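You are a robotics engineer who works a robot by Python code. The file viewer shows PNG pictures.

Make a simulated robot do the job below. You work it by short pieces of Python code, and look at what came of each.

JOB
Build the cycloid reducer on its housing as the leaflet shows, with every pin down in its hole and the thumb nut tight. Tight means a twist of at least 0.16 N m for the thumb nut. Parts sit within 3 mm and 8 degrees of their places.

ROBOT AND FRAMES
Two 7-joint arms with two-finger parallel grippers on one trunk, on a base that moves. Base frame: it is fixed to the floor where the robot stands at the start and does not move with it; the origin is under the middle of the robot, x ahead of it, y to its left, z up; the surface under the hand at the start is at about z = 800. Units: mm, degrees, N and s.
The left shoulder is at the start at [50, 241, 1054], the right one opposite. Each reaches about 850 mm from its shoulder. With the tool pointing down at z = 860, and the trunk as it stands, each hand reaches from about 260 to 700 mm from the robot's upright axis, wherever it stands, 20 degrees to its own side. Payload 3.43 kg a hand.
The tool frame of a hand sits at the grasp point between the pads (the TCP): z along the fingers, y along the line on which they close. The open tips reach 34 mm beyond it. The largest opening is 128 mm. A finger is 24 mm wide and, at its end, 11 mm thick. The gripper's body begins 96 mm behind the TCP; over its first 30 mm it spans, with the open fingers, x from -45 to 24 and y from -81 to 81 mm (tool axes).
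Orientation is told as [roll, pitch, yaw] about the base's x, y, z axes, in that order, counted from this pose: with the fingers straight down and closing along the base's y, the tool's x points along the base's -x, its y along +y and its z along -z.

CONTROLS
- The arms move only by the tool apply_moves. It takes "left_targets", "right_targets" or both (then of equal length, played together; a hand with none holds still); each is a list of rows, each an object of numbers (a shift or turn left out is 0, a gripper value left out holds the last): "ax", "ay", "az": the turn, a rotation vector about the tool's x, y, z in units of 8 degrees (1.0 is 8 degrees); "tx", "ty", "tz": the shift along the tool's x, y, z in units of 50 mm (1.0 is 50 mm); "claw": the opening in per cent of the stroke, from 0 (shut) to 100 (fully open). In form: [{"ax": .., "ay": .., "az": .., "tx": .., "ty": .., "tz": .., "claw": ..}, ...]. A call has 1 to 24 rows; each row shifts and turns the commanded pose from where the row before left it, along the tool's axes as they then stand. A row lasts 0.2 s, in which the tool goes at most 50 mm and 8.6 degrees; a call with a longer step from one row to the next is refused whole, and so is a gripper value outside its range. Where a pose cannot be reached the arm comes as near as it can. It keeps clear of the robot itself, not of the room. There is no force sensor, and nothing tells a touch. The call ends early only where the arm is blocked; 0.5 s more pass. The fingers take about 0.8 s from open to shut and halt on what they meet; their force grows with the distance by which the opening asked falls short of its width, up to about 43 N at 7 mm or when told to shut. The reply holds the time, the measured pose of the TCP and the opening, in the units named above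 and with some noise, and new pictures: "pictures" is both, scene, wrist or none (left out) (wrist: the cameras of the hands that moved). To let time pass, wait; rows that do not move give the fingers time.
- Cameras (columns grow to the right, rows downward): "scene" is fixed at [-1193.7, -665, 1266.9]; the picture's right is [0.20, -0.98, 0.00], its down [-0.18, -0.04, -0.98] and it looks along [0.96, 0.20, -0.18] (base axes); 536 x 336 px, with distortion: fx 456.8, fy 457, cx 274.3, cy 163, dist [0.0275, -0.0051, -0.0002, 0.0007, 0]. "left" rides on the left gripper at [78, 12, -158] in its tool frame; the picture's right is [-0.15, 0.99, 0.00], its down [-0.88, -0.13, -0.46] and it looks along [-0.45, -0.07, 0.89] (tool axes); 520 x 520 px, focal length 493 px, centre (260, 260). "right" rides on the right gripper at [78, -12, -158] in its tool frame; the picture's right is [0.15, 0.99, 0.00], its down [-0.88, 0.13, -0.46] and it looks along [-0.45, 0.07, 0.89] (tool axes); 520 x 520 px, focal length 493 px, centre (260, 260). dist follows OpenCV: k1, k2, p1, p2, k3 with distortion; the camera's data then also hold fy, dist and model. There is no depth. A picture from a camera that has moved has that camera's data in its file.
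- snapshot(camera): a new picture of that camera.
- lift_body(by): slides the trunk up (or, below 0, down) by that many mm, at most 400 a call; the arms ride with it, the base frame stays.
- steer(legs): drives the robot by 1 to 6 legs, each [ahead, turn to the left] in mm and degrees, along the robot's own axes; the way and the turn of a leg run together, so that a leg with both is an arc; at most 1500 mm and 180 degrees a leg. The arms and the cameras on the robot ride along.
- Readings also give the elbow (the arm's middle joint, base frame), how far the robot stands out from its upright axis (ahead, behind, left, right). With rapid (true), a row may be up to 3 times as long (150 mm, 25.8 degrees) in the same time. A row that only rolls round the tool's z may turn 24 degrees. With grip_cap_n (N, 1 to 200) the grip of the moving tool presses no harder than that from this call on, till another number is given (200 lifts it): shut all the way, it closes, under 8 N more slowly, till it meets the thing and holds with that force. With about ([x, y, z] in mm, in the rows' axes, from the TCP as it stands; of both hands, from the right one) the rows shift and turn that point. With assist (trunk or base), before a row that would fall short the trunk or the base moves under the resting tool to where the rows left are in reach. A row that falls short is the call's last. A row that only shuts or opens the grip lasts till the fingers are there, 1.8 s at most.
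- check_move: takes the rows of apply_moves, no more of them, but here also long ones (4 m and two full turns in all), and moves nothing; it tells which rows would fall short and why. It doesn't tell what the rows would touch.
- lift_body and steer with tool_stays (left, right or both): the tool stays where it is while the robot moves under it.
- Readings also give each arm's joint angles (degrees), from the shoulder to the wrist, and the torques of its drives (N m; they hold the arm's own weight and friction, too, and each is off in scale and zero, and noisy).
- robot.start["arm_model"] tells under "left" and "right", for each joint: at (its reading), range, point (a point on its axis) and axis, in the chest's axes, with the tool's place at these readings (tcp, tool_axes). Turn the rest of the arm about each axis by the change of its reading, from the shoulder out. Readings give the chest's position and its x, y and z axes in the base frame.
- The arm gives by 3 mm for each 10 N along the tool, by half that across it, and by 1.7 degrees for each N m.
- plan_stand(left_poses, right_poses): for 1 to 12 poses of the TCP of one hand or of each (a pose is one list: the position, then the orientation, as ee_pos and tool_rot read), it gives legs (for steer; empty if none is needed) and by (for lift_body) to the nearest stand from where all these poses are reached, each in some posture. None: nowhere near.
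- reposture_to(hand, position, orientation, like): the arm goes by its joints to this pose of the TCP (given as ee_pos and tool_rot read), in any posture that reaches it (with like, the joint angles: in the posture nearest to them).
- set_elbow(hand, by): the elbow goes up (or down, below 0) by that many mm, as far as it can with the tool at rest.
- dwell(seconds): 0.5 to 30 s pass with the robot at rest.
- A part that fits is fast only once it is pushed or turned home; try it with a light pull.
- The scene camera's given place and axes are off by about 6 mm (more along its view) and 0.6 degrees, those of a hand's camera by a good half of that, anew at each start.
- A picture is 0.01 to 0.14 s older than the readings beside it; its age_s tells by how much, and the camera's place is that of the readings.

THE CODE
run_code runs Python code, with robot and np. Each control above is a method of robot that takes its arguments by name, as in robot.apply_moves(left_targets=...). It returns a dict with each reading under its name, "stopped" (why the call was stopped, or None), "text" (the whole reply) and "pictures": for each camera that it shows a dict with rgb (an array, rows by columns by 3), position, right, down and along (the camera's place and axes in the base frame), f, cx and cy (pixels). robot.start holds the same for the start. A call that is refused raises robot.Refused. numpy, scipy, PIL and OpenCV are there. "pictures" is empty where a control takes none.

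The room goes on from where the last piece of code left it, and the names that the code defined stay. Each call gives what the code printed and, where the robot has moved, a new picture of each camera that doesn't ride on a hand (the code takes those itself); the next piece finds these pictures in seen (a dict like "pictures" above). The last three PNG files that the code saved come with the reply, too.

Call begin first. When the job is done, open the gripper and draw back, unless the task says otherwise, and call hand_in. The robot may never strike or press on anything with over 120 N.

Request:
begin()

```text
The code runs in /workdir/runs/start0.
time: 0.0
left_ee_pos: [284.2, 109.5, 985.5]
left_tool_rot: [0.1, -0.1, 0.0]
left_opening: 128.1
left_joint angles: [99.6, 31.1, -62.8, 125.0, -63.4, 110.4, -79.2]
left_joint torques: [9.69, 0.72, 4.36, -0.91, 0.11, -0.21, 0.17]
left_elbow: [318.9, 385.4, 1110.0]
right_ee_pos: [417.0, -143.0, 1019.1]
right_tool_rot: [0.0, 0.1, -0.1]
right_opening: 128.2
right_joint angles: [102.9, 32.6, -69.3, 98.4, -73.8, 115.2, -108.5]
right_joint torques: [12.88, -0.46, 5.57, -1.31, -0.01, -0.06, -0.04]
right_elbow: [313.6, -392.0, 1121.3]
trunk travel left (down, up): [-225.0, 176.0]
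robot x, y, heading: [1.9, -2.3, -0.0]
stands out: [462.0, 280.0, 454.0, 461.0]
chest position: [-0.4, 0.4, 1053.3]
chest axes: [[1.0, 0.0, 0.0], [0.0, 1.0, 0.0], [0.0, 0.0, 1.0]]
at 0 s; pictures: scene
```

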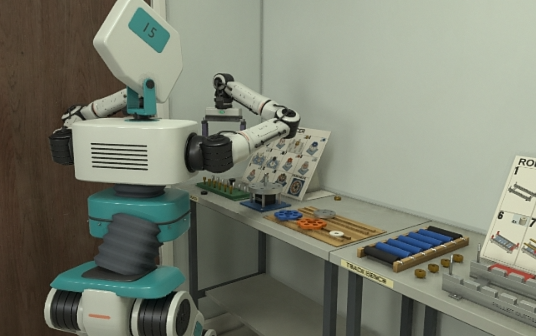

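```python
from PIL import Image
import json
print(robot.start.keys())
print(robot.start['arm_model'])
for c in ['left','right','scene']:
    r=robot.snapshot(camera=c)
    p=r['pictures'][c]
    print({k:v for k,v in p.items() if k!='rgb'})
    im=Image.fromarray(p['rgb'])
    if c=='scene': im=im.resize((1608,1008),Image.LANCZOS)
    im.save(c+'.png')
print(r['text'])
```

```text
dict_keys(['stopped', 'text', 'time', 'left_ee_pos', 'left_tool_rot', 'left_opening', 'left_joint angles', 'left_joint torques', 'left_elbow', 'right_ee_pos', 'right_tool_rot', 'right_opening', 'right_joint angles', 'right_joint torques', 'right_elbow', 'trunk travel left (down, up)', 'robot x, y, heading', 'stands out', 'chest position', 'chest axes', 'pictures', 'arm_model'])
{'left': {'at': [99.63, 31.13, -62.83, 125.03, -63.38, 110.43, -79.16], 'range': [[-66.0, 170.0], [-23.0, 147.0], [-147.0, 147.0], [2.0, 144.0], [-164.0, 164.0], [-115.0, 115.0], [-172.0, 172.0]], 'point': [[50.0, 176.7, 0.0], [50.0, 241.1, 0.0], [128.5, 289.2, 13.3], [319.2, 386.2, 54.9], [320.5, 297.5, 96.9], [284.6, 109.8, 168.1], [284.6, 109.8, 113.1]], 'axis': [[0.0, -1.0, 0.0], [-0.1672, 0.0, 0.9859], [-0.844, -0.5169, -0.1432], [0.3815, -0.3909, -0.8377], [0.1757, 0.9203, -0.3494], [0.9823, -0.1875, 0.0], [0.0001, 0.0004, 1.0]], 'slides': [False, False, False, False, False, False, False], 'tcp': [284.6, 109.7, -67.9], 'tool_axes': [[-1.0, -0.0006, 0.0001], [-0.0006, 1.0, -0.0004], [-0.0001, -0.0004, -1.0]]}, 'right': {'at': [102.9, 32.6, -69.25, 98.41, -73.77, 115.16, -108.5], 'range': [[-66.0, 170.0], [-23.0, 147.0], [-147.0, 147.0], [2.0, 144.0], [-164.0, 164.0], [-115.0, 115.0], [-172.0, 172.0]], 'point': [[50.0, -176.8, 0.0], [50.0, -241.2, 0.0], [126.4, -291.3, 17.5], [312.8, -392.4, 67.4], [357.9, -318.4, 113.3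], [416.5, -143.3, 200.1], [416.5, -143.3, 145.1]], 'axis': [[0.0, -1.0, 0.0], [0.2232, 0.0, -0.9748], [0.8212, -0.5388, 0.188], [-0.3948, -0.2985, 0.869], [0.2874, 0.8582, 0.4253], [-0.9482, 0.3176, 0.0], [0.0, 0.0002, -1.0]], 'slides': [False, False, False, False, False, False, False], 'tcp': [416.5, -143.3, -35.9], 'tool_axes': [[-1.0, 0.0002, 0.0], [0.0002, 1.0, 0.0002], [0.0, 0.0002, -1.0]]}}
{'position': array([ 206.7,  122.6, 1144.2]), 'right': array([1.451e-01, 9.894e-01, 7.000e-04]), 'down': array([ 0.8804, -0.1295,  0.4561]), 'along': array([ 0.4513, -0.0655, -0.8899]), 'f': 492.8, 'cx': 260.0, 'cy': 260.0, 'age_s': 0.027}
{'position': array([ 338.3, -154.6, 1177.1]), 'right': array([-1.451e-01,  9.895e-01,  9.000e-04]), 'down': array([0.8807, 0.1287, 0.4558]), 'along': array([ 0.4507,  0.0669, -0.8901]), 'f': 492.8, 'cx': 260.0, 'cy': 260.0, 'age_s': 0.016}
{'position': array([-1193.7,  -665. ,  1266.9]), 'right': array([ 0.2047, -0.9788,  0.    ]), 'down': array([-0.1764, -0.0369, -0.9836]), 'along': array([ 0.9628,  0.2013, -0.1802]), 'f': 456.8, 'cx': 274.3, 'cy': 163.0, 'fy': 457.0, 'dist': array([ 0.0275, -0.0051, -0.0002,  0.0007,  0.    ]), 'model': 'radial', 'age_s': 0.02}
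taken
at 0 s; pictures: left.png, right.png, scene.png
```

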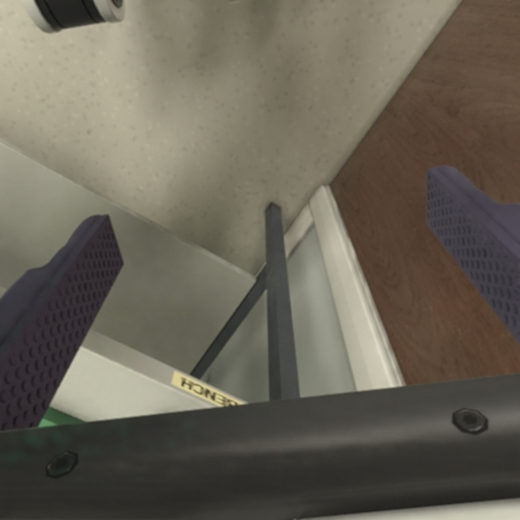

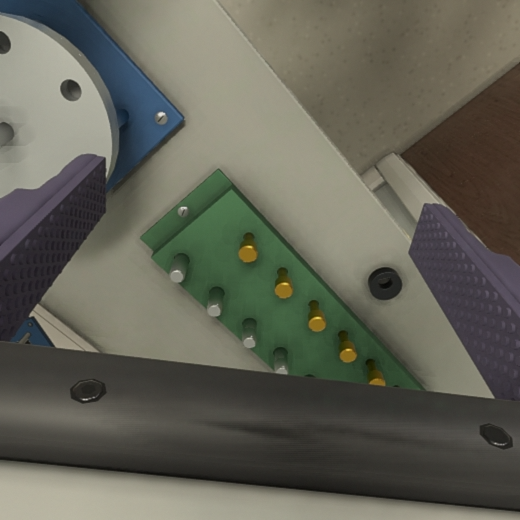

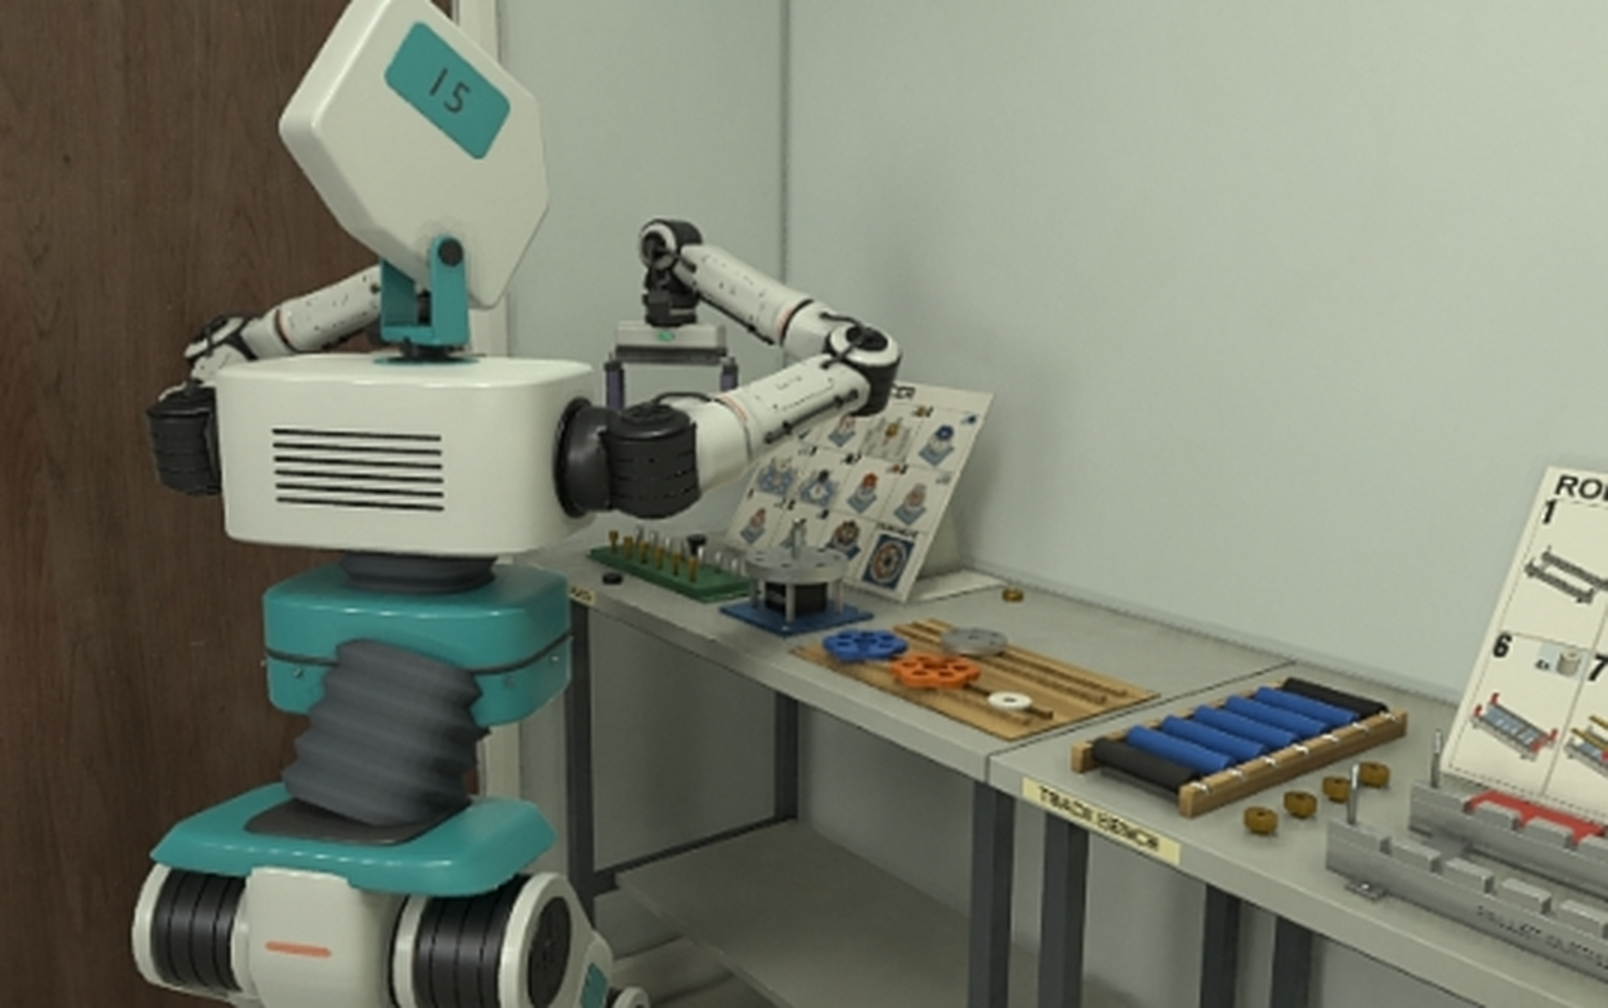

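```python
import cv2, time
from scipy.spatial.transform import Rotation as Rot
R0=np.diag([-1.,1.,-1.])
def rpy2R(rpy): return Rot.from_euler('xyz',rpy,degrees=True).as_matrix()@R0
def R2rpy(R): return Rot.from_matrix(R@R0.T).as_euler('xyz',degrees=True)
def ray(p,u,v):
    if 'dist' in p:
        K=np.array([[p['f'],0,p['cx']],[0,p.get('fy',p['f']),p['cy']],[0,0,1]])
        x,y=cv2.undistortPoints(np.array([[[u,v]]],float),K,np.array(p['dist']))[0,0]
    else:
        x=(u-p['cx'])/p['f']; y=(v-p['cy'])/p['f']
    d=p['along']+x*p['right']+y*p['down']
    return d/np.linalg.norm(d)
def onz(p,u,v,z):
    d=ray(p,u,v); o=p['position']; t=(z-o[2])/d[2]; return o+t*d
def proj(p,X):
    X=np.asarray(X,float); d=X-p['position']
    z=d@p['along']
    return np.stack([p['cx']+p['f']*(d@p['right'])/z, p['cy']+p['f']*(d@p['down'])/z],-1)
ps=robot.snapshot(camera='scene')['pictures']['scene']
pr=robot.snapshot(camera='right')['pictures']['right']
for n,(u,v) in dict(edge1=(990,757),edge2=(520,560),edge3=(1600,960),back=(1295,660),base_fr=(785,635),base_l=(720,610),base_r=(873,615),board1=(793,650),board2=(1010,738),board3=(1160,694),board4=(925,619),leafR=(905,602),leafL=(722,548),blk=(612,579),brass=(1012,596),green1=(590,553),green2=(705,602)).items():
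    print(n,onz(ps,u/3,v/3,800).round())
for n,(u,v) in dict(e1=(217,0),e2=(480,370),blue=(184,120),g1=(220,170),g2=(141,238),nut=(385,283)).items():
    print(n,onz(pr,u,v,800).round())
```

```text
edge1 [   2. -571.  800.]
edge2 [642. 175. 800.]
edge3 [-270. -991.  800.]
back [ 367. -880.  800.]
base_fr [ 344. -297.  800.]
base_l [ 436. -190.  800.]
base_r [ 453. -385.  800.]
board1 [ 287. -320.  800.]
board2 [  55. -585.  800.]
board3 [ 215. -728.  800.]
board4 [ 448. -452.  800.]
leafR [ 523. -415.  800.]
leafL [779. -95. 800.]
blk [561.   2. 800.]
brass [ 582. -550.  800.]
green1 [706.  91. 800.]
green2 [ 470. -160.  800.]
e1 [ 338. -184.  800.]
e2 [617. 103. 800.]
blue [ 421. -200.  800.]
g1 [ 455. -169.  800.]
g2 [ 523. -228.  800.]
nut [536. -14. 800.]
at 0 s; pictures: none, as the robot has not moved
```

```python
r=robot.steer(legs=[[0,-44]])
print(r['text'])
for c in ['left','right']:
    p=robot.snapshot(camera=c)['pictures'][c]
    Image.fromarray(p['rgb'][::-1,::-1]).save(c+'.png')
```

```text
time: 2.5
left_ee_pos: [280.4, -119.6, 986.8]
left_tool_rot: [0.0, 0.0, -44.1]
left_opening: 128.1
left_joint angles: [99.6, 31.2, -62.8, 125.1, -63.4, 110.5, -79.2]
left_joint torques: [9.2, 1.42, 4.28, -0.79, 0.09, -0.27, 0.13]
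left_elbow: [500.4, 52.9, 1112.0]
right_ee_pos: [198.9, -392.4, 1017.5]
right_tool_rot: [0.0, 0.0, -44.2]
right_opening: 128.2
right_joint angles: [102.9, 32.6, -69.2, 98.4, -73.8, 115.2, -108.5]
right_joint torques: [13.37, -0.63, 5.27, -1.66, -0.09, 0.05, -0.04]
right_elbow: [-52.2, -496.1, 1123.3]
trunk travel left (down, up): [-225.0, 176.0]
robot x, y, heading: [1.4, 1.1, -44.4]
stands out: [462.0, 280.0, 455.0, 461.0]
chest position: [-0.3, 0.5, 1053.3]
chest axes: [[0.7166, -0.6975, 0.0], [0.6975, 0.7166, -0.0001], [0.0001, 0.0001, 1.0]]
at 3 s; pictures: scene, left.png, right.png
```

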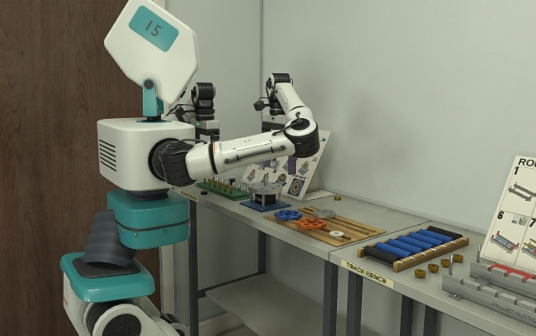

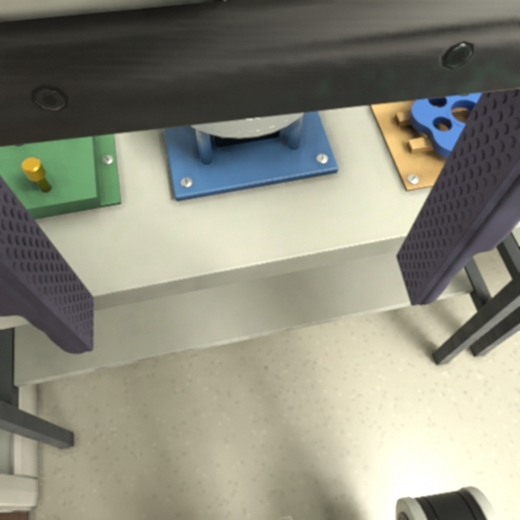

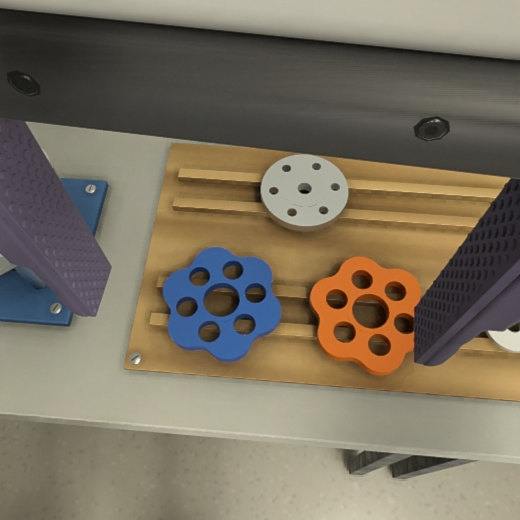

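```python
TH=-44.2
RB=Rot.from_euler('z',TH,degrees=True).as_matrix()  # bench->base
def toB(p): return RB.T@np.asarray(p,float)
def Rb(yaw=0,pitch=0,roll=0):
    # tool orientation in bench frame. pitch<0 tips the fingers forward (+u)
    return Rot.from_euler('xyz',[roll,pitch,yaw],degrees=True).as_matrix()@R0
last={'r':r}
def upd(r):
    if 'left_ee_pos' in r: last['r']=r
    if r.get('stopped'): print('STOPPED:',r['stopped'])
    return r
def pose(h,r=None):
    r=r or last['r']
    return toB(r[h+'_ee_pos']), RB.T@rpy2R(r[h+'_tool_rot'])
def show(h):
    p,R=pose(h); r=last['r']
    print(h,'pos',p.round(1),'rpy',R2rpy(R).round(1),'open',r[h+'_opening'],'q',r[h+'_joint angles'],'elb',toB(r[h+'_elbow']).round(),'chestz',r['chest position'][2],'t',r['time'])
def rows_between(p0,Ra,p1,Rc,step=40,astep=7,claw=None):
    rv=Rot.from_matrix(Ra.T@Rc).as_rotvec()
    n=int(max(1,np.ceil(np.linalg.norm(p1-p0)/step-1e-6),np.ceil(np.degrees(np.linalg.norm(rv))/astep-1e-6)))
    rows=[];R=Ra.copy();dR=Rot.from_rotvec(rv/n).as_matrix()
    for i in range(n):
        t=R.T@((p1-p0)/n)/50; a=np.degrees(rv/n)/8
        row=dict(tx=float(t[0]),ty=float(t[1]),tz=float(t[2]),ax=float(a[0]),ay=float(a[1]),az=float(a[2]))
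        if claw is not None: row['claw']=float(claw)
        rows.append(row); R=R@dR
    return rows
def play(h,rows,**kw):
    for i in range(0,len(rows),24):
        r=upd(robot.apply_moves(**{h+'_targets':rows[i:i+24]},**kw))
        if r.get('stopped'): print(r['text']); break
    return r
def goto(h,p,R=None,step=40,astep=7,claw=None,check=False,**kw):
    p0,Ra=pose(h)
    if R is None: R=Ra
    rows=rows_between(p0,Ra,np.asarray(p,float),R,step,astep,claw)
    if check:
        c=robot.check_move(**{h+'_targets':rows[:24]}); print(c['text']); return c
    return play(h,rows,**kw)
shots={}
def snap(c,name=None,scale=2,flip=True):
    p=dict(robot.snapshot(camera=c)['pictures'][c])
    for k in ['position','right','down','along']: p[k]=toB(p[k])
    if c!='scene':
        p['tcp'],p['R']=pose(c)
        if flip:
            p['rgb']=p['rgb'][::-1,::-1].copy(); p['right']=-p['right']; p['down']=-p['down']
            p['cx']=519-p['cx']+0.5; p['cy']=519-p['cy']+0.5  # pixel-index coordinates
            p['cx']=259.5;p['cy']=259.5
    if name:
        shots[name]=p
        im=Image.fromarray(p['rgb']); im.resize((im.width*scale,im.height*scale),Image.LANCZOS).save(name+'.png')
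    return p
show('left');show('right')
goto('left',[480,258,1083],Rb(0,-45),check=True)
```

```text
left pos [284.4 109.7 986.8] rpy [0.  0.  0.1] open 128.1 q [99.6, 31.2, -62.8, 125.1, -63.4, 110.5, -79.2] elb [ 322.  387. 1112.] chestz 1053.3 t 2.5
right pos [ 416.2 -142.6 1017.5] rpy [0. 0. 0.] open 128.2 q [102.9, 32.6, -69.2, 98.4, -73.8, 115.2, -108.5] elb [ 308. -392. 1123.] chestz 1053.3 t 2.5
every row is in reach
at 3 s; pictures: scene
```

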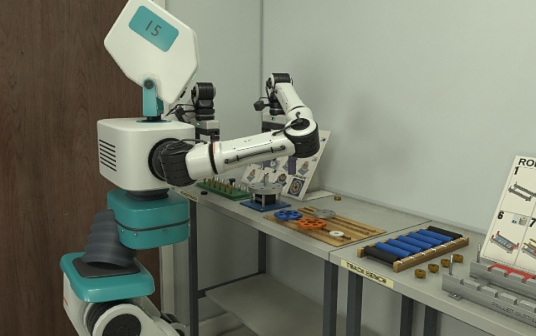

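```python
r=goto('left',[470,258,1083],Rb(0,-45)); show('left'); print(r['text'])
p=snap('left','leaf0')
```

```text
left pos [ 469.9  259.5 1083.7] rpy [ -0.  -45.2  -0.2] open 128.1 q [115.4, 63.6, -76.3, 124.7, -99.3, 91.5, -120.1] elb [ 187.  512. 1127.] chestz 1056.6 t 4.4
time: 4.4
left_ee_pos: [517.8, -141.5, 1083.7]
left_tool_rot: [0.0, -45.2, -44.4]
left_opening: 128.1
left_joint angles: [115.4, 63.6, -76.3, 124.7, -99.3, 91.5, -120.1]
left_joint torques: [7.41, -1.33, 4.37, -1.18, -0.7, -0.59, 0.19]
left_elbow: [491.1, 236.2, 1126.7]
right_ee_pos: [198.5, -392.3, 1017.6]
right_tool_rot: [0.0, 0.0, -44.3]
right_opening: 128.2
right_joint angles: [102.5, 32.8, -69.4, 98.8, -74.1, 114.8, -108.5]
right_joint torques: [12.51, 0.17, 5.42, -1.18, -0.14, -0.11, 0.0]
right_elbow: [-51.3, -501.2, 1120.7]
left joints allow a turn about the tool's z of: [50.0, -290.0]
trunk travel left (down, up): [-225.0, 176.0]
robot x, y, heading: [1.4, 1.1, -44.5]
stands out: [502.0, 280.0, 575.0, 462.0]
chest position: [0.1, 0.2, 1056.6]
chest axes: [[0.7163, -0.6978, 0.0003], [0.6978, 0.7163, 0.0], [-0.0002, 0.0002, 1.0]]
at 4 s; pictures: scene, leaf0.png
```

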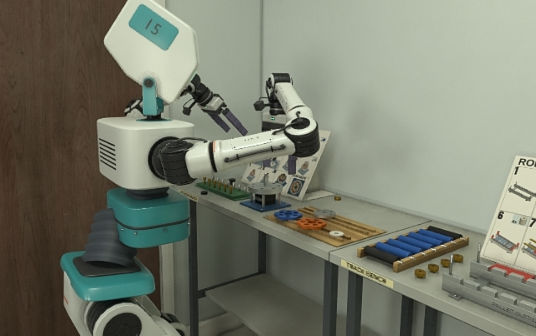

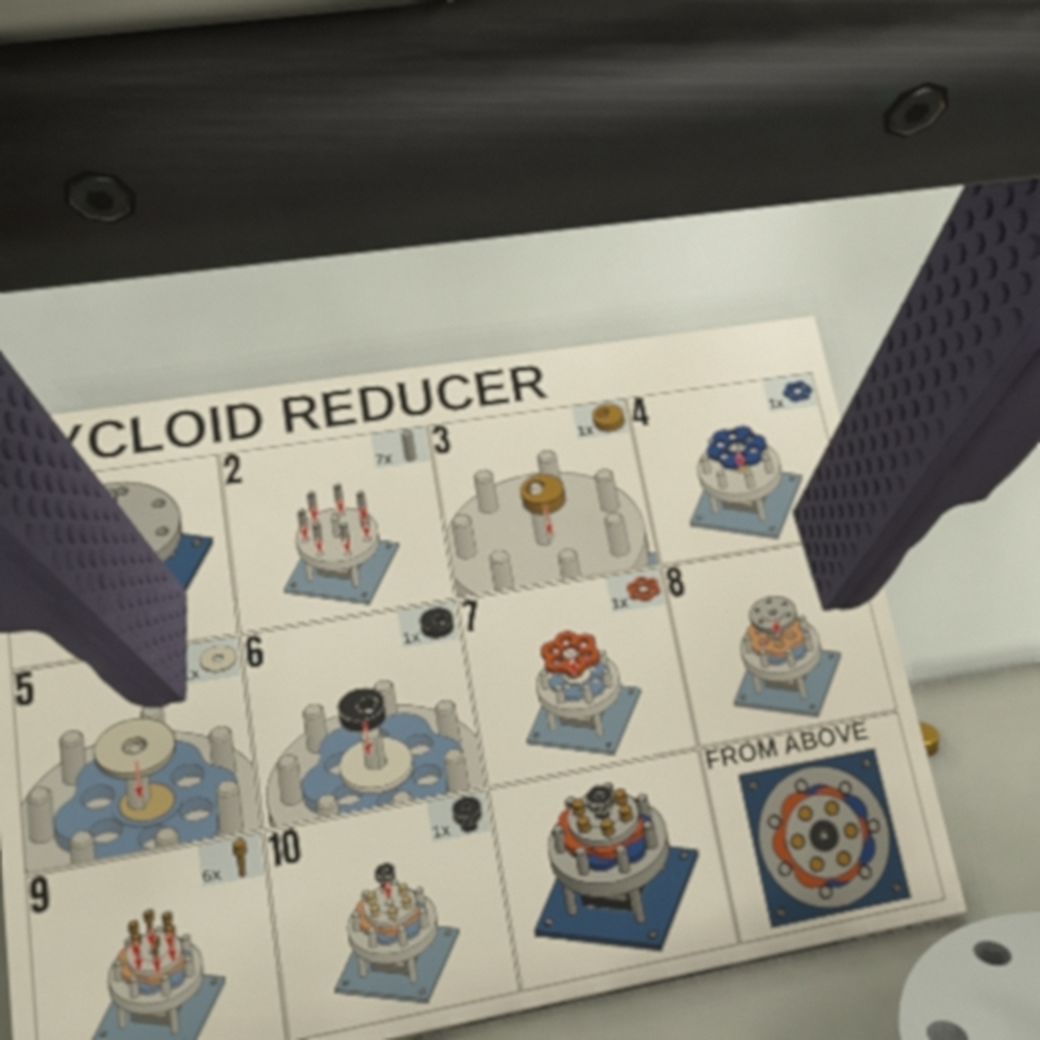

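```python
p=shots['leaf0']
print(onz(p,482,456,802),onz(p,215,519,802))
pl0={'position': toB([ 206.7,  122.6, 1144.2]), 'right': toB([1.451e-01, 9.894e-01, 7.000e-04]), 'down': toB([ 0.8804, -0.1295,  0.4561]), 'along': toB([ 0.4513, -0.0655, -0.8899]), 'f': 492.8, 'cx': 260.0, 'cy': 260.0}
print('door',onz(pl0,330,183,0),onz(pl0,462,0,0),'leg',onz(pl0,272,205,0))
def tri(obs):
    A=np.zeros((3,3));b=np.zeros(3)
    for p,u,v in obs:
        d=ray(p,u,v);M=np.eye(3)-np.outer(d,d);A+=M;b+=M@p['position']
    X=np.linalg.solve(A,b)
    return X
ps=snap('scene')
print('topright',tri([(p,407,158),(ps,331,131)]),'botright',tri([(p,482,456),(ps,301.7,200.5)]))
```

```text
[664.36206548  56.76136732 802.        ] [643.38451389 308.61180471 802.        ]
door [269.00723356 590.82868881   0.        ] [-191.92207776  561.04684974    0.        ] leg [396.47125799 510.83583311   0.        ]
topright [ 808.74205119   68.22843397 1064.75314543] botright [659.93916105  59.1731872  804.23136715]
at 4 s; pictures: none, as the robot has not moved
```

```python
r=upd(robot.set_elbow(hand='left',by=-150)); print(r['text']); show('left')
```

```text
time: 6.0
left_ee_pos: [517.1, -141.6, 1083.2]
left_tool_rot: [-0.1, -45.2, -44.4]
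left_opening: 128.1
left_joint angles: [81.3, 49.7, -33.8, 124.5, -112.3, 114.5, -126.7]
left_joint torques: [10.2, 1.78, 3.61, -0.33, -0.47, -0.65, 0.15]
left_elbow: [513.7, 155.6, 1037.3]
left hand out of reach, approached as far as the arm can: row 1
right_ee_pos: [198.9, -392.6, 1017.1]
right_tool_rot: [0.0, 0.0, -44.3]
right_opening: 128.2
right_joint angles: [102.8, 32.6, -69.1, 98.4, -73.9, 115.2, -108.5]
right_joint torques: [13.46, -0.33, 5.77, -1.68, 0.06, 0.06, -0.05]
right_elbow: [-48.0, -499.3, 1119.3]
trunk travel left (down, up): [-225.0, 176.0]
robot x, y, heading: [1.4, 1.1, -44.4]
stands out: [502.0, 280.0, 544.0, 461.0]
chest position: [-0.0, 0.5, 1052.3]
chest axes: [[0.7163, -0.6978, -0.0003], [0.6978, 0.7163, -0.0002], [0.0003, -0.0001, 1.0]]
left pos [ 469.4  259.  1083.2] rpy [ -0.1 -45.2  -0.2] open 128.1 q [81.3, 49.7, -33.8, 124.5, -112.3, 114.5, -126.7] elb [ 260.  470. 1037.] chestz 1052.3 t 6.0
at 6 s; pictures: scene
```

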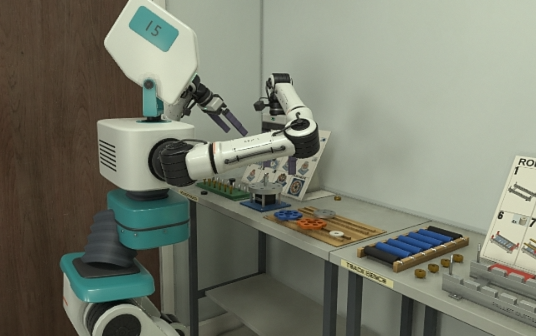

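```python
r=upd(robot.lift_body(by=130,tool_stays='both')); show('left'); show('right'); print(r['stands out'])
CAM={'left':dict(pos=np.array([78,12,-158.]),right=np.array([-0.1451,0.9894,0]),down=np.array([-0.8804,-0.1292,-0.4561]),along=np.array([-0.4513,-0.0662,0.8899])),
     'right':dict(pos=np.array([78,-12,-158.]),right=np.array([0.1451,0.9894,0]),down=np.array([-0.8804,0.1292,-0.4561]),along=np.array([-0.4513,0.0662,0.8899]))}
def look_pos(h,target,dist,R,px=(260,330)):
    c=CAM[h]; d=c['along']-(px[0]-259.5)/492.8*c['right']-(px[1]-259.5)/492.8*c['down']; d/=np.linalg.norm(d)
    return np.asarray(target,float)-R@(d*dist+c['pos'])
LO=np.array([662,58,803.]);La=np.array([-0.065,0.998,0]);Lb=np.array([0.496,0.032,0.868]);Ln=np.array([-0.866,-0.056,0.497])
for a,b in [(100,170),(100,50),(300,170),(300,50)]:
    R=Rb(0,-45); P=look_pos('left',LO+a*La+b*Lb,270,R); tip=P+34*R[:,2]
    print(P.round(),tip.round(),(tip-LO)@Ln)
```

```text
left pos [ 469.6  259.1 1083.2] rpy [ -0.  -45.2  -0.2] open 128.1 q [57.3, 59.4, -36.0, 136.7, -125.6, 97.9, -122.9] elb [ 201.  503. 1103.] chestz 1179.9 t 8.7
right pos [ 416.6 -143.7 1016.9] rpy [ 0.   0.  -0.1] open 128.2 q [89.6, 37.6, -76.0, 109.2, -85.7, 103.1, -108.0] elb [ 306. -415. 1182.] chestz 1179.9 t 8.7
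[502.0, 280.0, 572.0, 479.0]
[ 665.  164. 1013.] [689. 164. 989.] 63.32438770274307
[605. 160. 909.] [629. 160. 885.] 63.31622770274307
[ 652.  364. 1013.] [676. 364. 989.] 63.40478770274307
[592. 360. 909.] [616. 360. 885.] 63.39662770274307
at 9 s; pictures: scene
```

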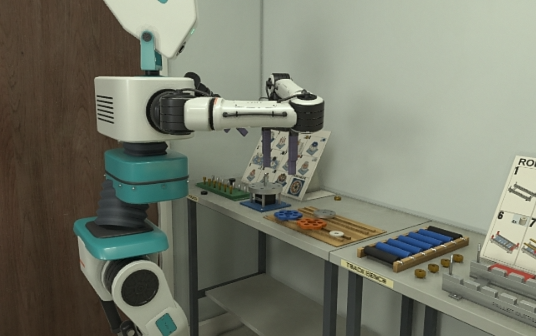

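```python
p=snap('right','r1')
r=upd(robot.steer(legs=[[-170,0],[0,-17],[270,0],[0,20.5]])); print(r['text'])
show('left');show('right')
```

```text
time: 14.0
left_ee_pos: [531.7, -234.4, 1083.8]
left_tool_rot: [-0.1, -45.1, -41.4]
left_opening: 128.1
left_joint angles: [57.3, 59.5, -36.0, 136.8, -125.6, 97.8, -122.8]
left_joint torques: [8.51, 3.76, 4.17, 1.25, -0.56, -0.56, 0.18]
left_elbow: [490.4, 125.0, 1105.4]
right_ee_pos: [225.5, -501.3, 1018.0]
right_tool_rot: [0.0, 0.0, -41.4]
right_opening: 128.2
right_joint angles: [89.6, 37.5, -75.9, 109.2, -85.6, 103.2, -107.9]
right_joint torques: [12.33, 0.01, 5.96, -0.73, -0.03, -0.06, 0.0]
right_elbow: [-33.5, -634.0, 1180.7]
trunk travel left (down, up): [-352.0, 49.0]
robot x, y, heading: [9.1, -116.2, -41.4]
stands out: [502.0, 280.0, 573.0, 479.0]
chest position: [7.6, -119.0, 1181.6]
chest axes: [[0.7507, -0.6607, 0.0], [0.6607, 0.7507, -0.0002], [0.0001, 0.0001, 1.0]]
left pos [ 544.6  202.6 1083.8] rpy [ -0.1 -45.1   2.8] open 128.1 q [57.3, 59.5, -36.0, 136.8, -125.6, 97.8, -122.8] elb [ 264.  432. 1105.] chestz 1181.6 t 14.0
right pos [ 511.2 -202.2 1018. ] rpy [0.  0.  2.8] open 128.2 q [89.6, 37.5, -75.9, 109.2, -85.6, 103.2, -107.9] elb [ 418. -478. 1181.] chestz 1181.6 t 14.0
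at 14 s; pictures: scene, r1.png
```

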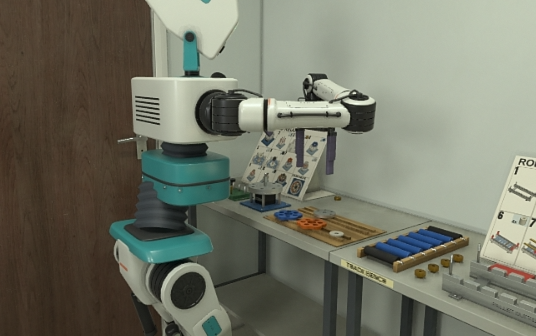

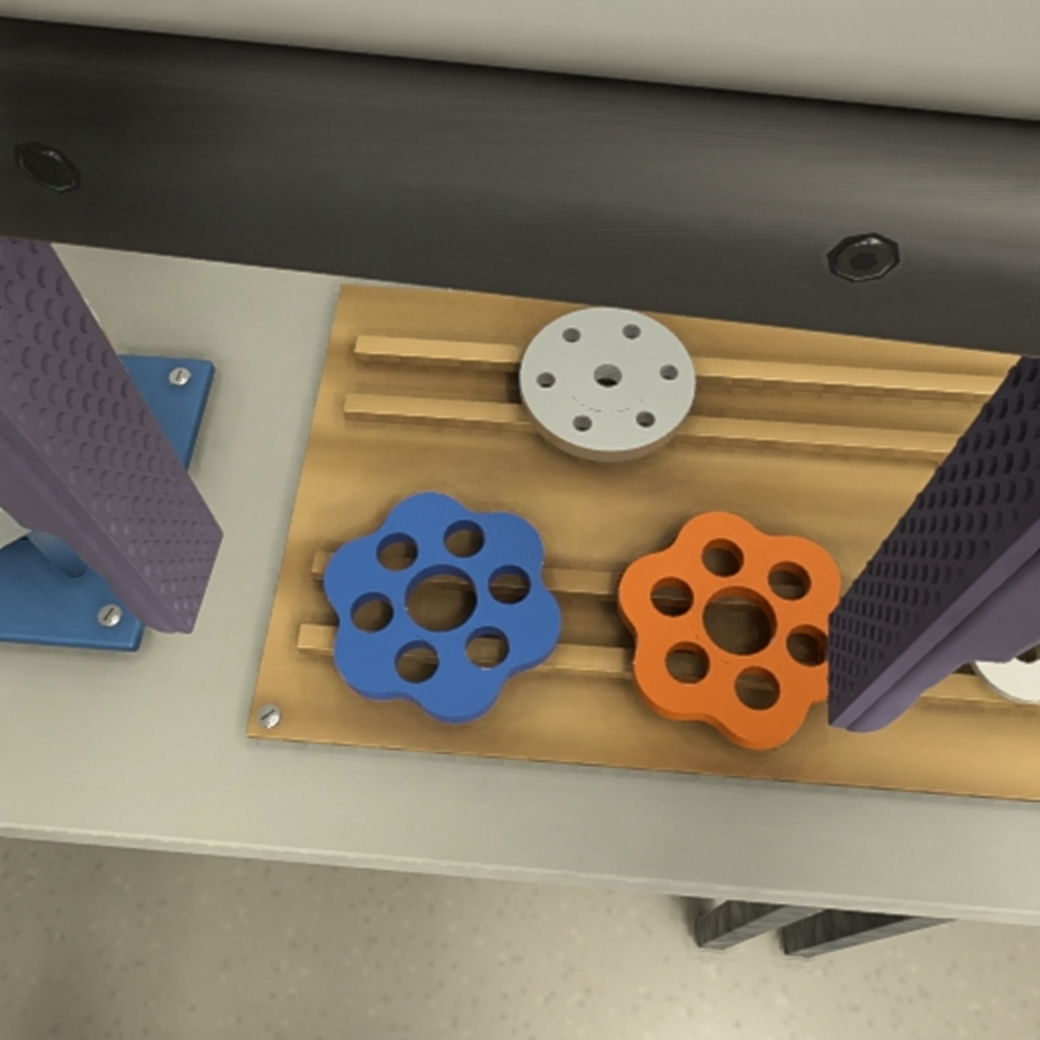

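```python
ps=snap('scene','sc',scale=3)
for (u,v) in [(118,141),(140,140)]:
    d=ray(ps,u,v)
    for vv in (530,585): print(ps['position']+d*(vv-ps['position'][1])/d[1])
p=shots['r1']
a=onz(p,124,368,802);b=onz(p,519,400,802);print(a,b,np.degrees(np.arctan2(*(a-b)[[0,1]])))
a=onz(p,0,411,800);b=onz(p,519,456,800);print(a,b,np.degrees(np.arctan2(*(a-b)[[0,1]])))
R=Rb(3,-45)
for n,(a,b,d) in dict(l1=(110,175,270),l2=(290,175,270)).items():
    goto('left',look_pos('left',LO+a*La+b*Lb,d,R),R); show('left'); snap('left',n)
```

```text
[ 100.89736069  530.         1025.57599844]
[ 115.64393298  585.         1018.35839656]
[ 188.39878866  530.         1023.19634912]
[ 205.76238399  585.         1015.90757586]
[420.56860451 -39.31070679 802.        ] [ 440.03138943 -336.66314133  802.        ] -3.7448727766459493
[376.40505573  43.49761419 800.        ] [ 400.51902303 -334.02382061  800.        ] -3.6547703629312065
left pos [ 665.   167.9 1015.6] rpy [ -0.1 -45.    2.8] open 128.1 q [58.2, 43.4, -49.5, 112.3, -142.4, 86.2, -129.4] elb [ 323.  377. 1067.] chestz 1181.6 t 15.3
left pos [ 655.   352.4 1020. ] rpy [ -0.1 -45.    3.3] open 128.1 q [49.6, 68.3, -39.1, 104.9, -122.7, 66.0, -149.0] elb [ 218.  450. 1111.] chestz 1181.8 t 16.8
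at 17 s; pictures: scene, sc.png, l1.png, l2.png
```

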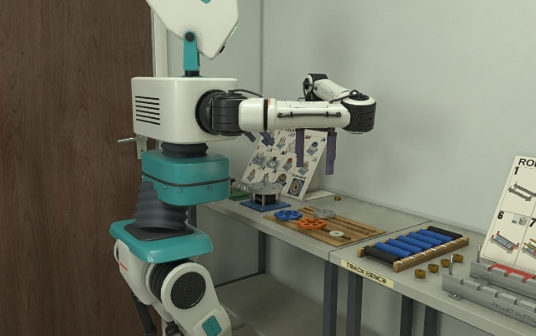

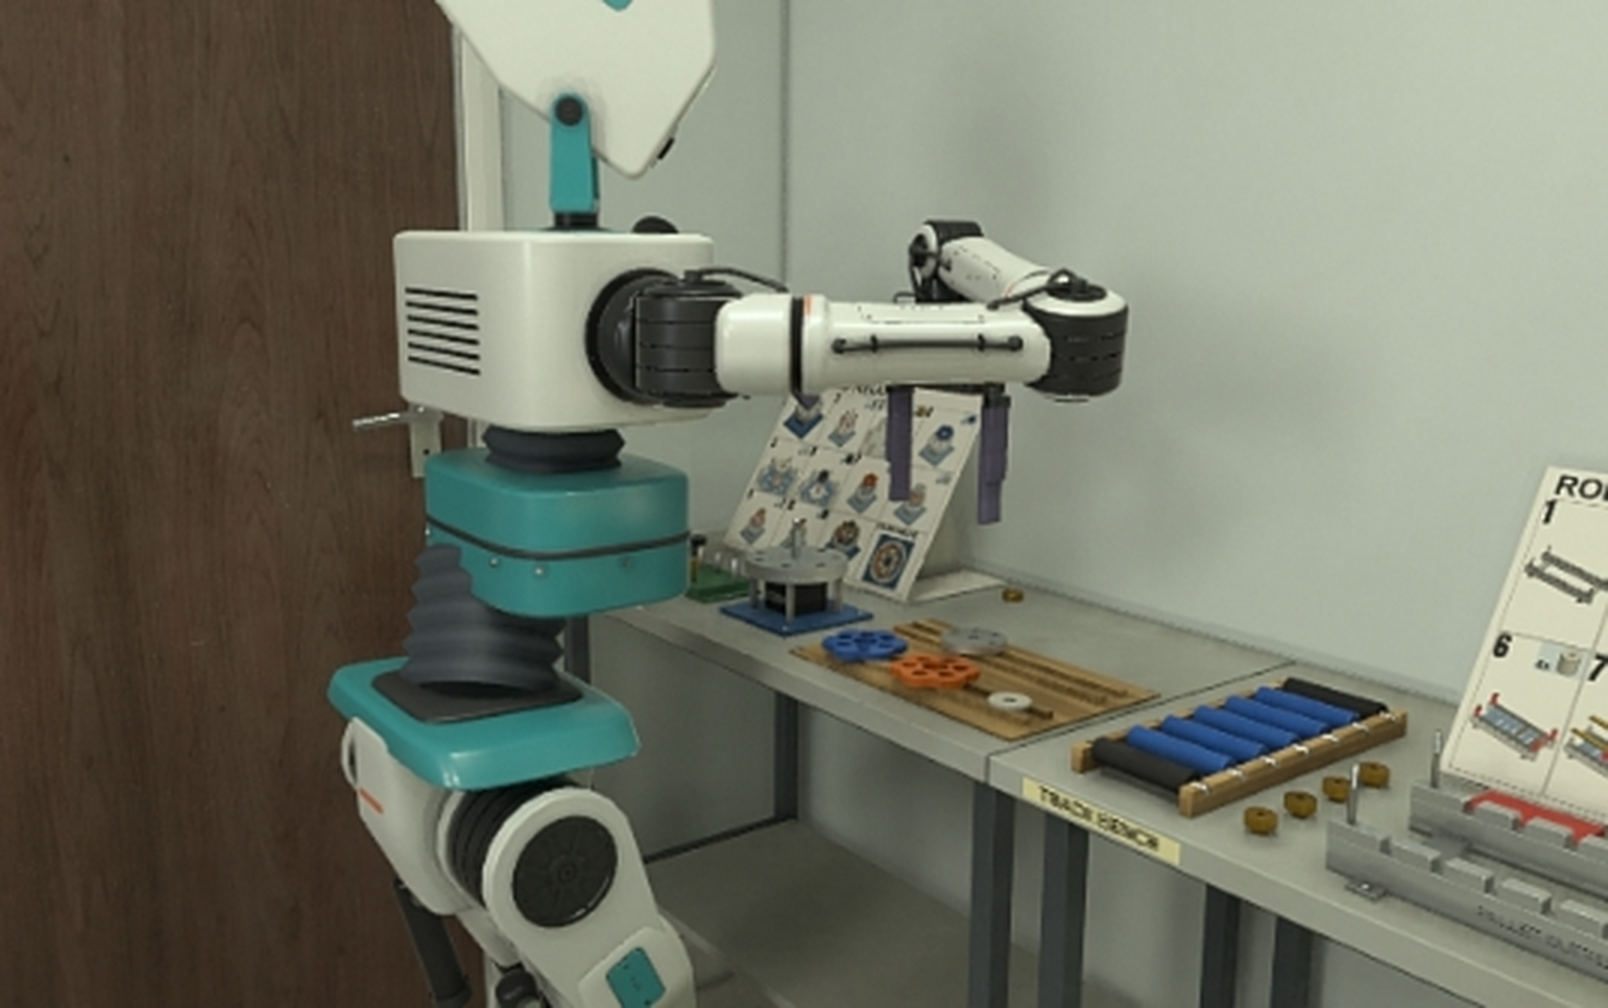

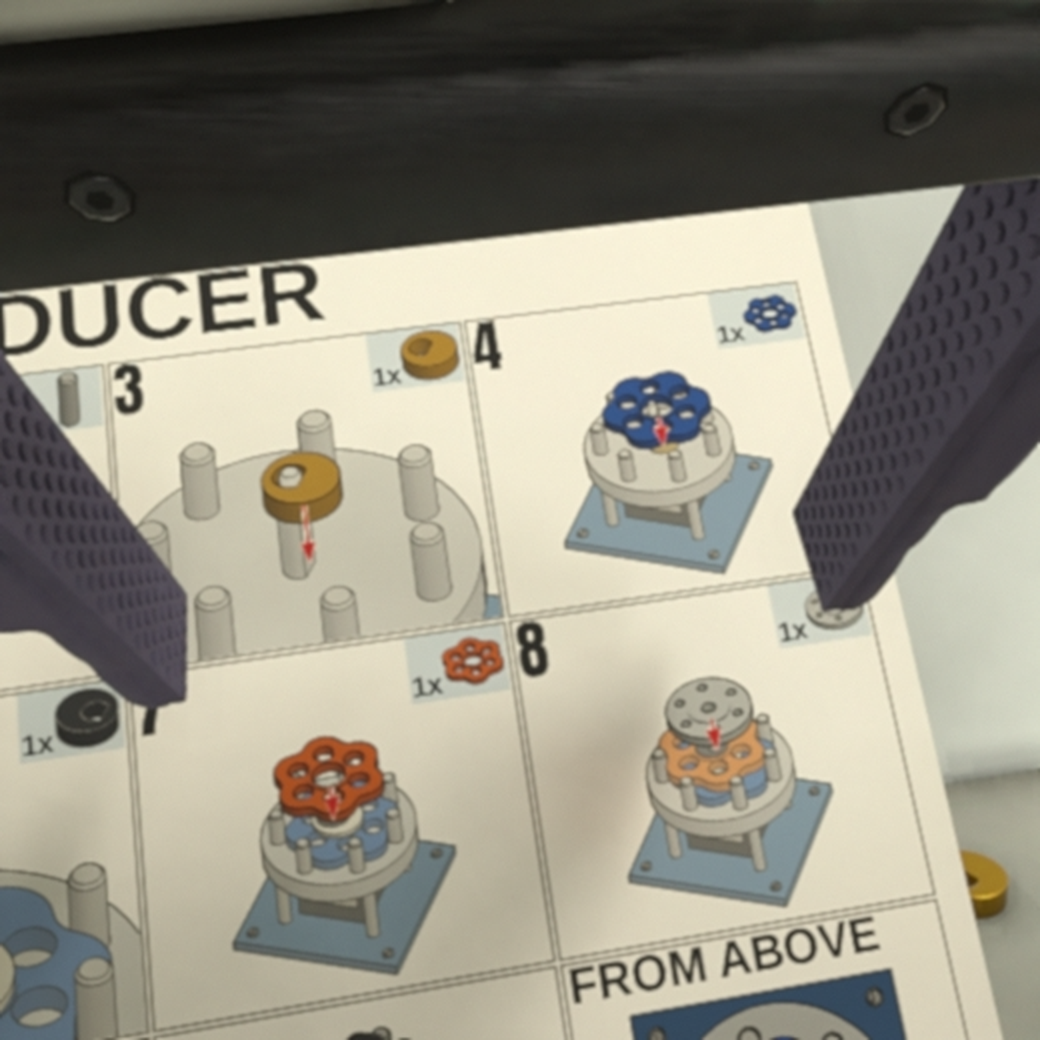

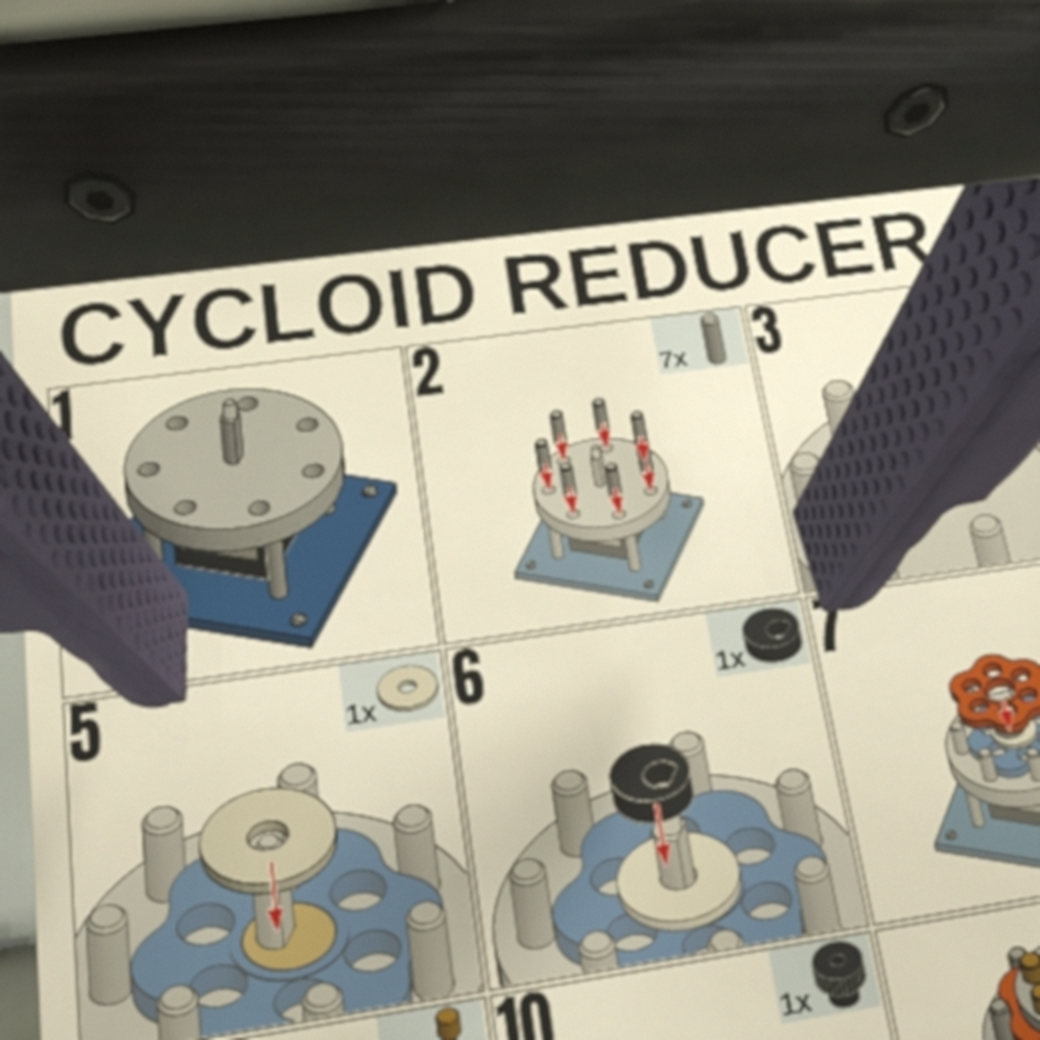

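```python
R=Rb(3,-32)
for n,(a,b,d) in dict(l3=(285,55,290),l4=(115,55,290)).items():
    P=look_pos('left',LO+a*La+b*Lb,d,R,px=(260,300)); print(P)
    assert P[2]>940
    goto('left',P,R); show('left'); snap('left',n)
```

```text
[585.6311868  344.0897446  927.37601283]
Traceback (most recent call last):
  File "code11", line 5, in <module>
    assert P[2]>940
           ^^^^^^^^
AssertionError
at 17 s; pictures: none, as the robot has not moved
```

```python
R=Rb(3,-30)
for n,(a,b,d) in dict(l3=(285,55,300),l4=(115,55,300)).items():
    P=look_pos('left',LO+a*La+b*Lb,d,R,px=(260,350)); print(P)
    assert P[2]>950
    goto('left',P,R); show('left'); snap('left',n)
```

```text
[599.7392588  341.298092   959.00764302]
left pos [599.9 341.  958.6] rpy [ -0.1 -30.1   3.2] open 128.1 q [47.6, 69.6, -42.1, 107.0, -116.5, 74.8, -148.6] elb [ 209.  453. 1108.] chestz 1181.8 t 18.0
[610.7892588  171.638092   959.00764302]
left pos [609.3 171.8 958.5] rpy [  0.1 -29.9   2.9] open 128.1 q [55.3, 45.6, -50.4, 113.9, -132.3, 93.0, -128.4] elb [ 311.  382. 1063.] chestz 1181.9 t 19.4
at 19 s; pictures: scene, l3.png, l4.png
```

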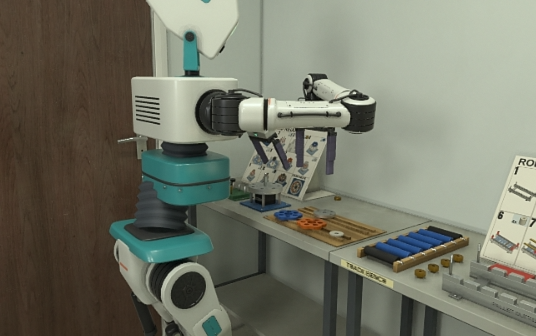

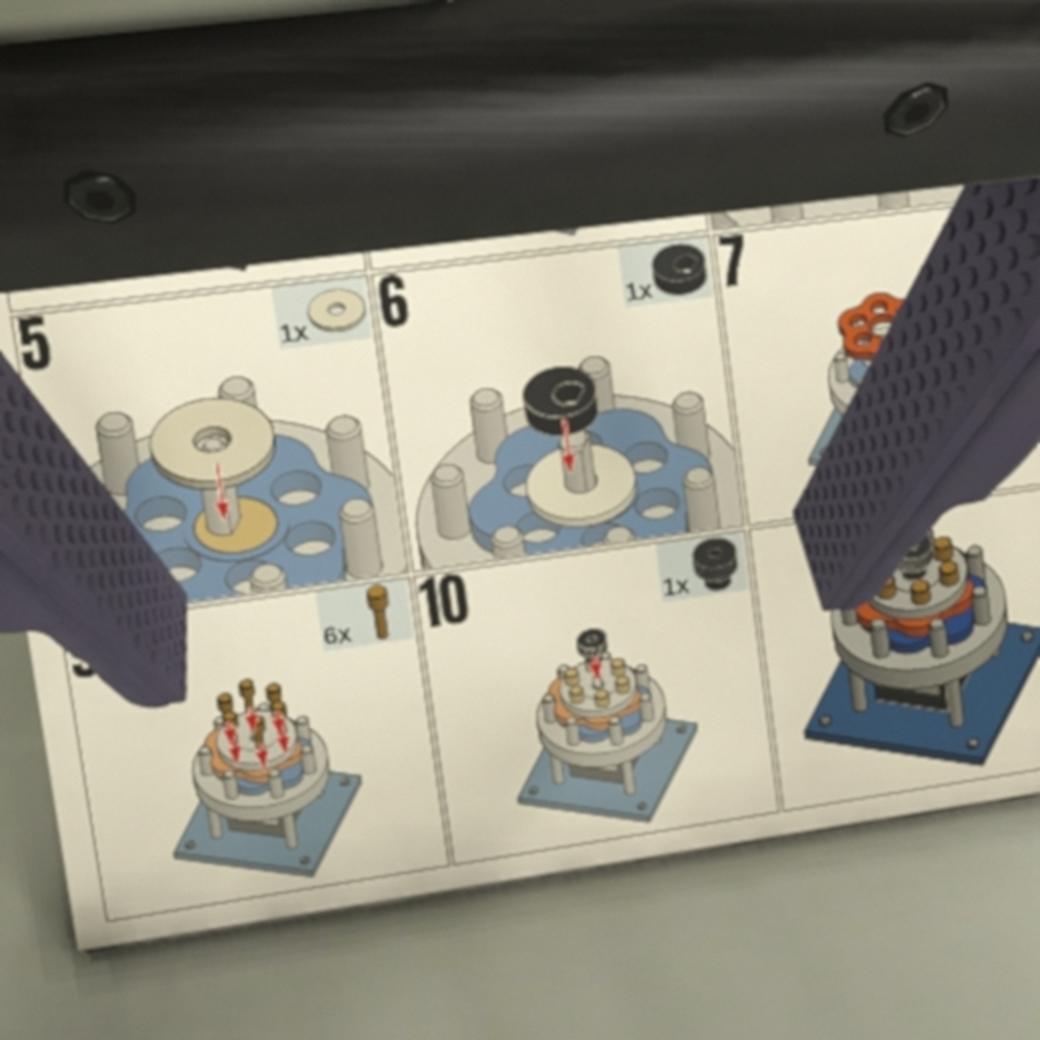

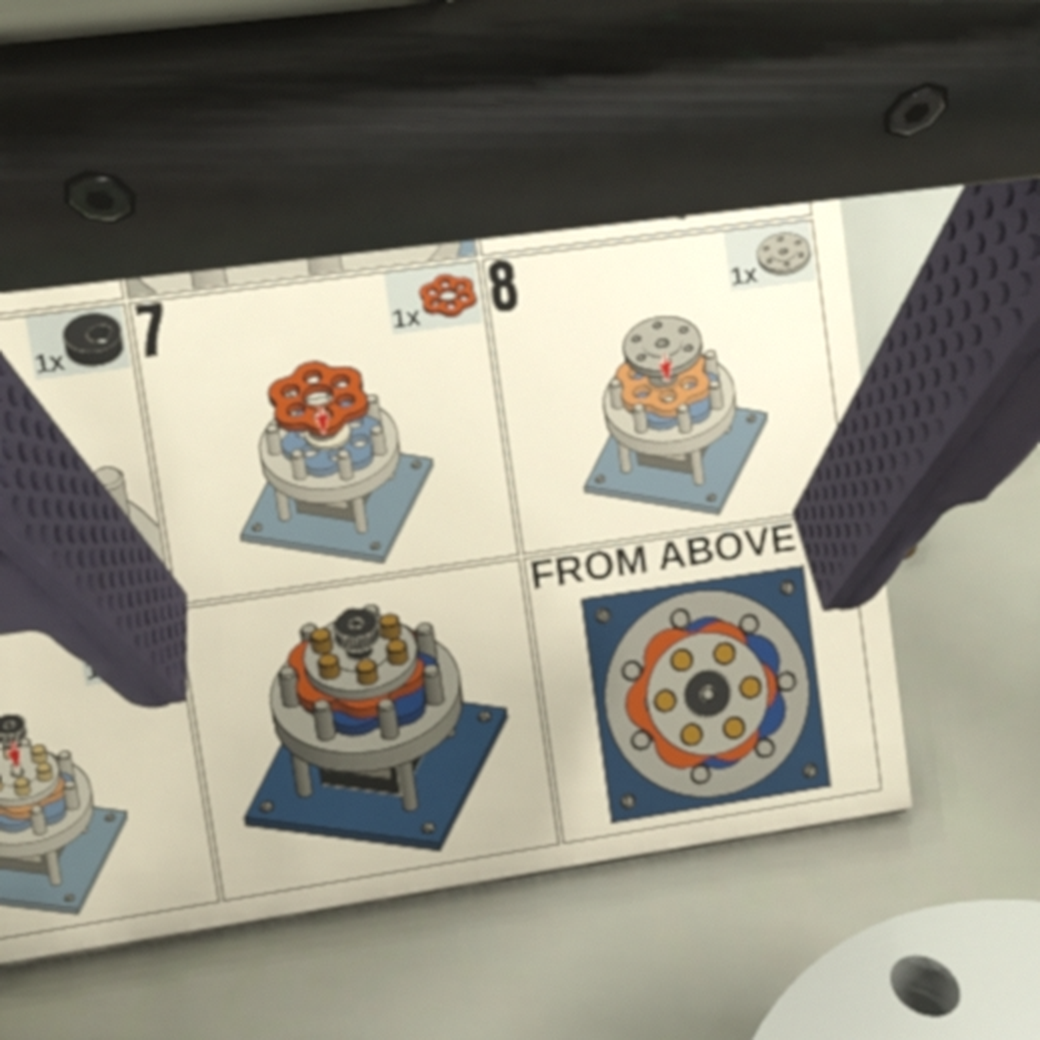

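```python
RBold=RB.copy()
TH=-40.5
RB=Rot.from_euler('z',TH,degrees=True).as_matrix()
for n,p in shots.items():
    for k in ['position','right','down','along','tcp','R']:
        if k in p: p[k]=RB.T@RBold@p[k]
LO=RB.T@RBold@LO; print('leaflet corner',LO)
show('left');show('right')
goto('left',[560,100,1020],Rb(0,-10)); show('left'); snap('left','s1')
goto('left',[520,300,990],Rb(0,-10)); show('left'); snap('left','s2')
```

```text
leaflet corner [664.36301317  15.1587178  803.        ]
left pos [619.1 132.1 958.5] rpy [  0.1 -29.9  -0.8] open 128.1 q [55.3, 45.6, -50.4, 113.9, -132.3, 93.0, -128.4] elb [ 335.  361. 1063.] chestz 1181.9 t 19.4
right pos [ 497.1 -234.5 1018. ] rpy [ 0.1  0.1 -0.9] open 128.2 q [89.6, 37.5, -76.0, 109.2, -85.7, 103.1, -107.9] elb [ 386. -504. 1181.] chestz 1181.9 t 19.4
left pos [ 561.3  101.3 1016.5] rpy [ -0. -10.   0.] open 128.1 q [73.7, 39.7, -56.5, 107.5, -105.5, 110.5, -120.1] elb [ 380.  336. 1124.] chestz 1182.5 t 20.5
left pos [518.8 298.1 993.5] rpy [ -0.1 -10.1  -0.1] open 128.1 q [69.6, 76.8, -58.7, 112.2, -95.6, 93.9, -145.9] elb [ 226.  452. 1162.] chestz 1183.2 t 22.2
at 22 s; pictures: scene, s1.png, s2.png
```

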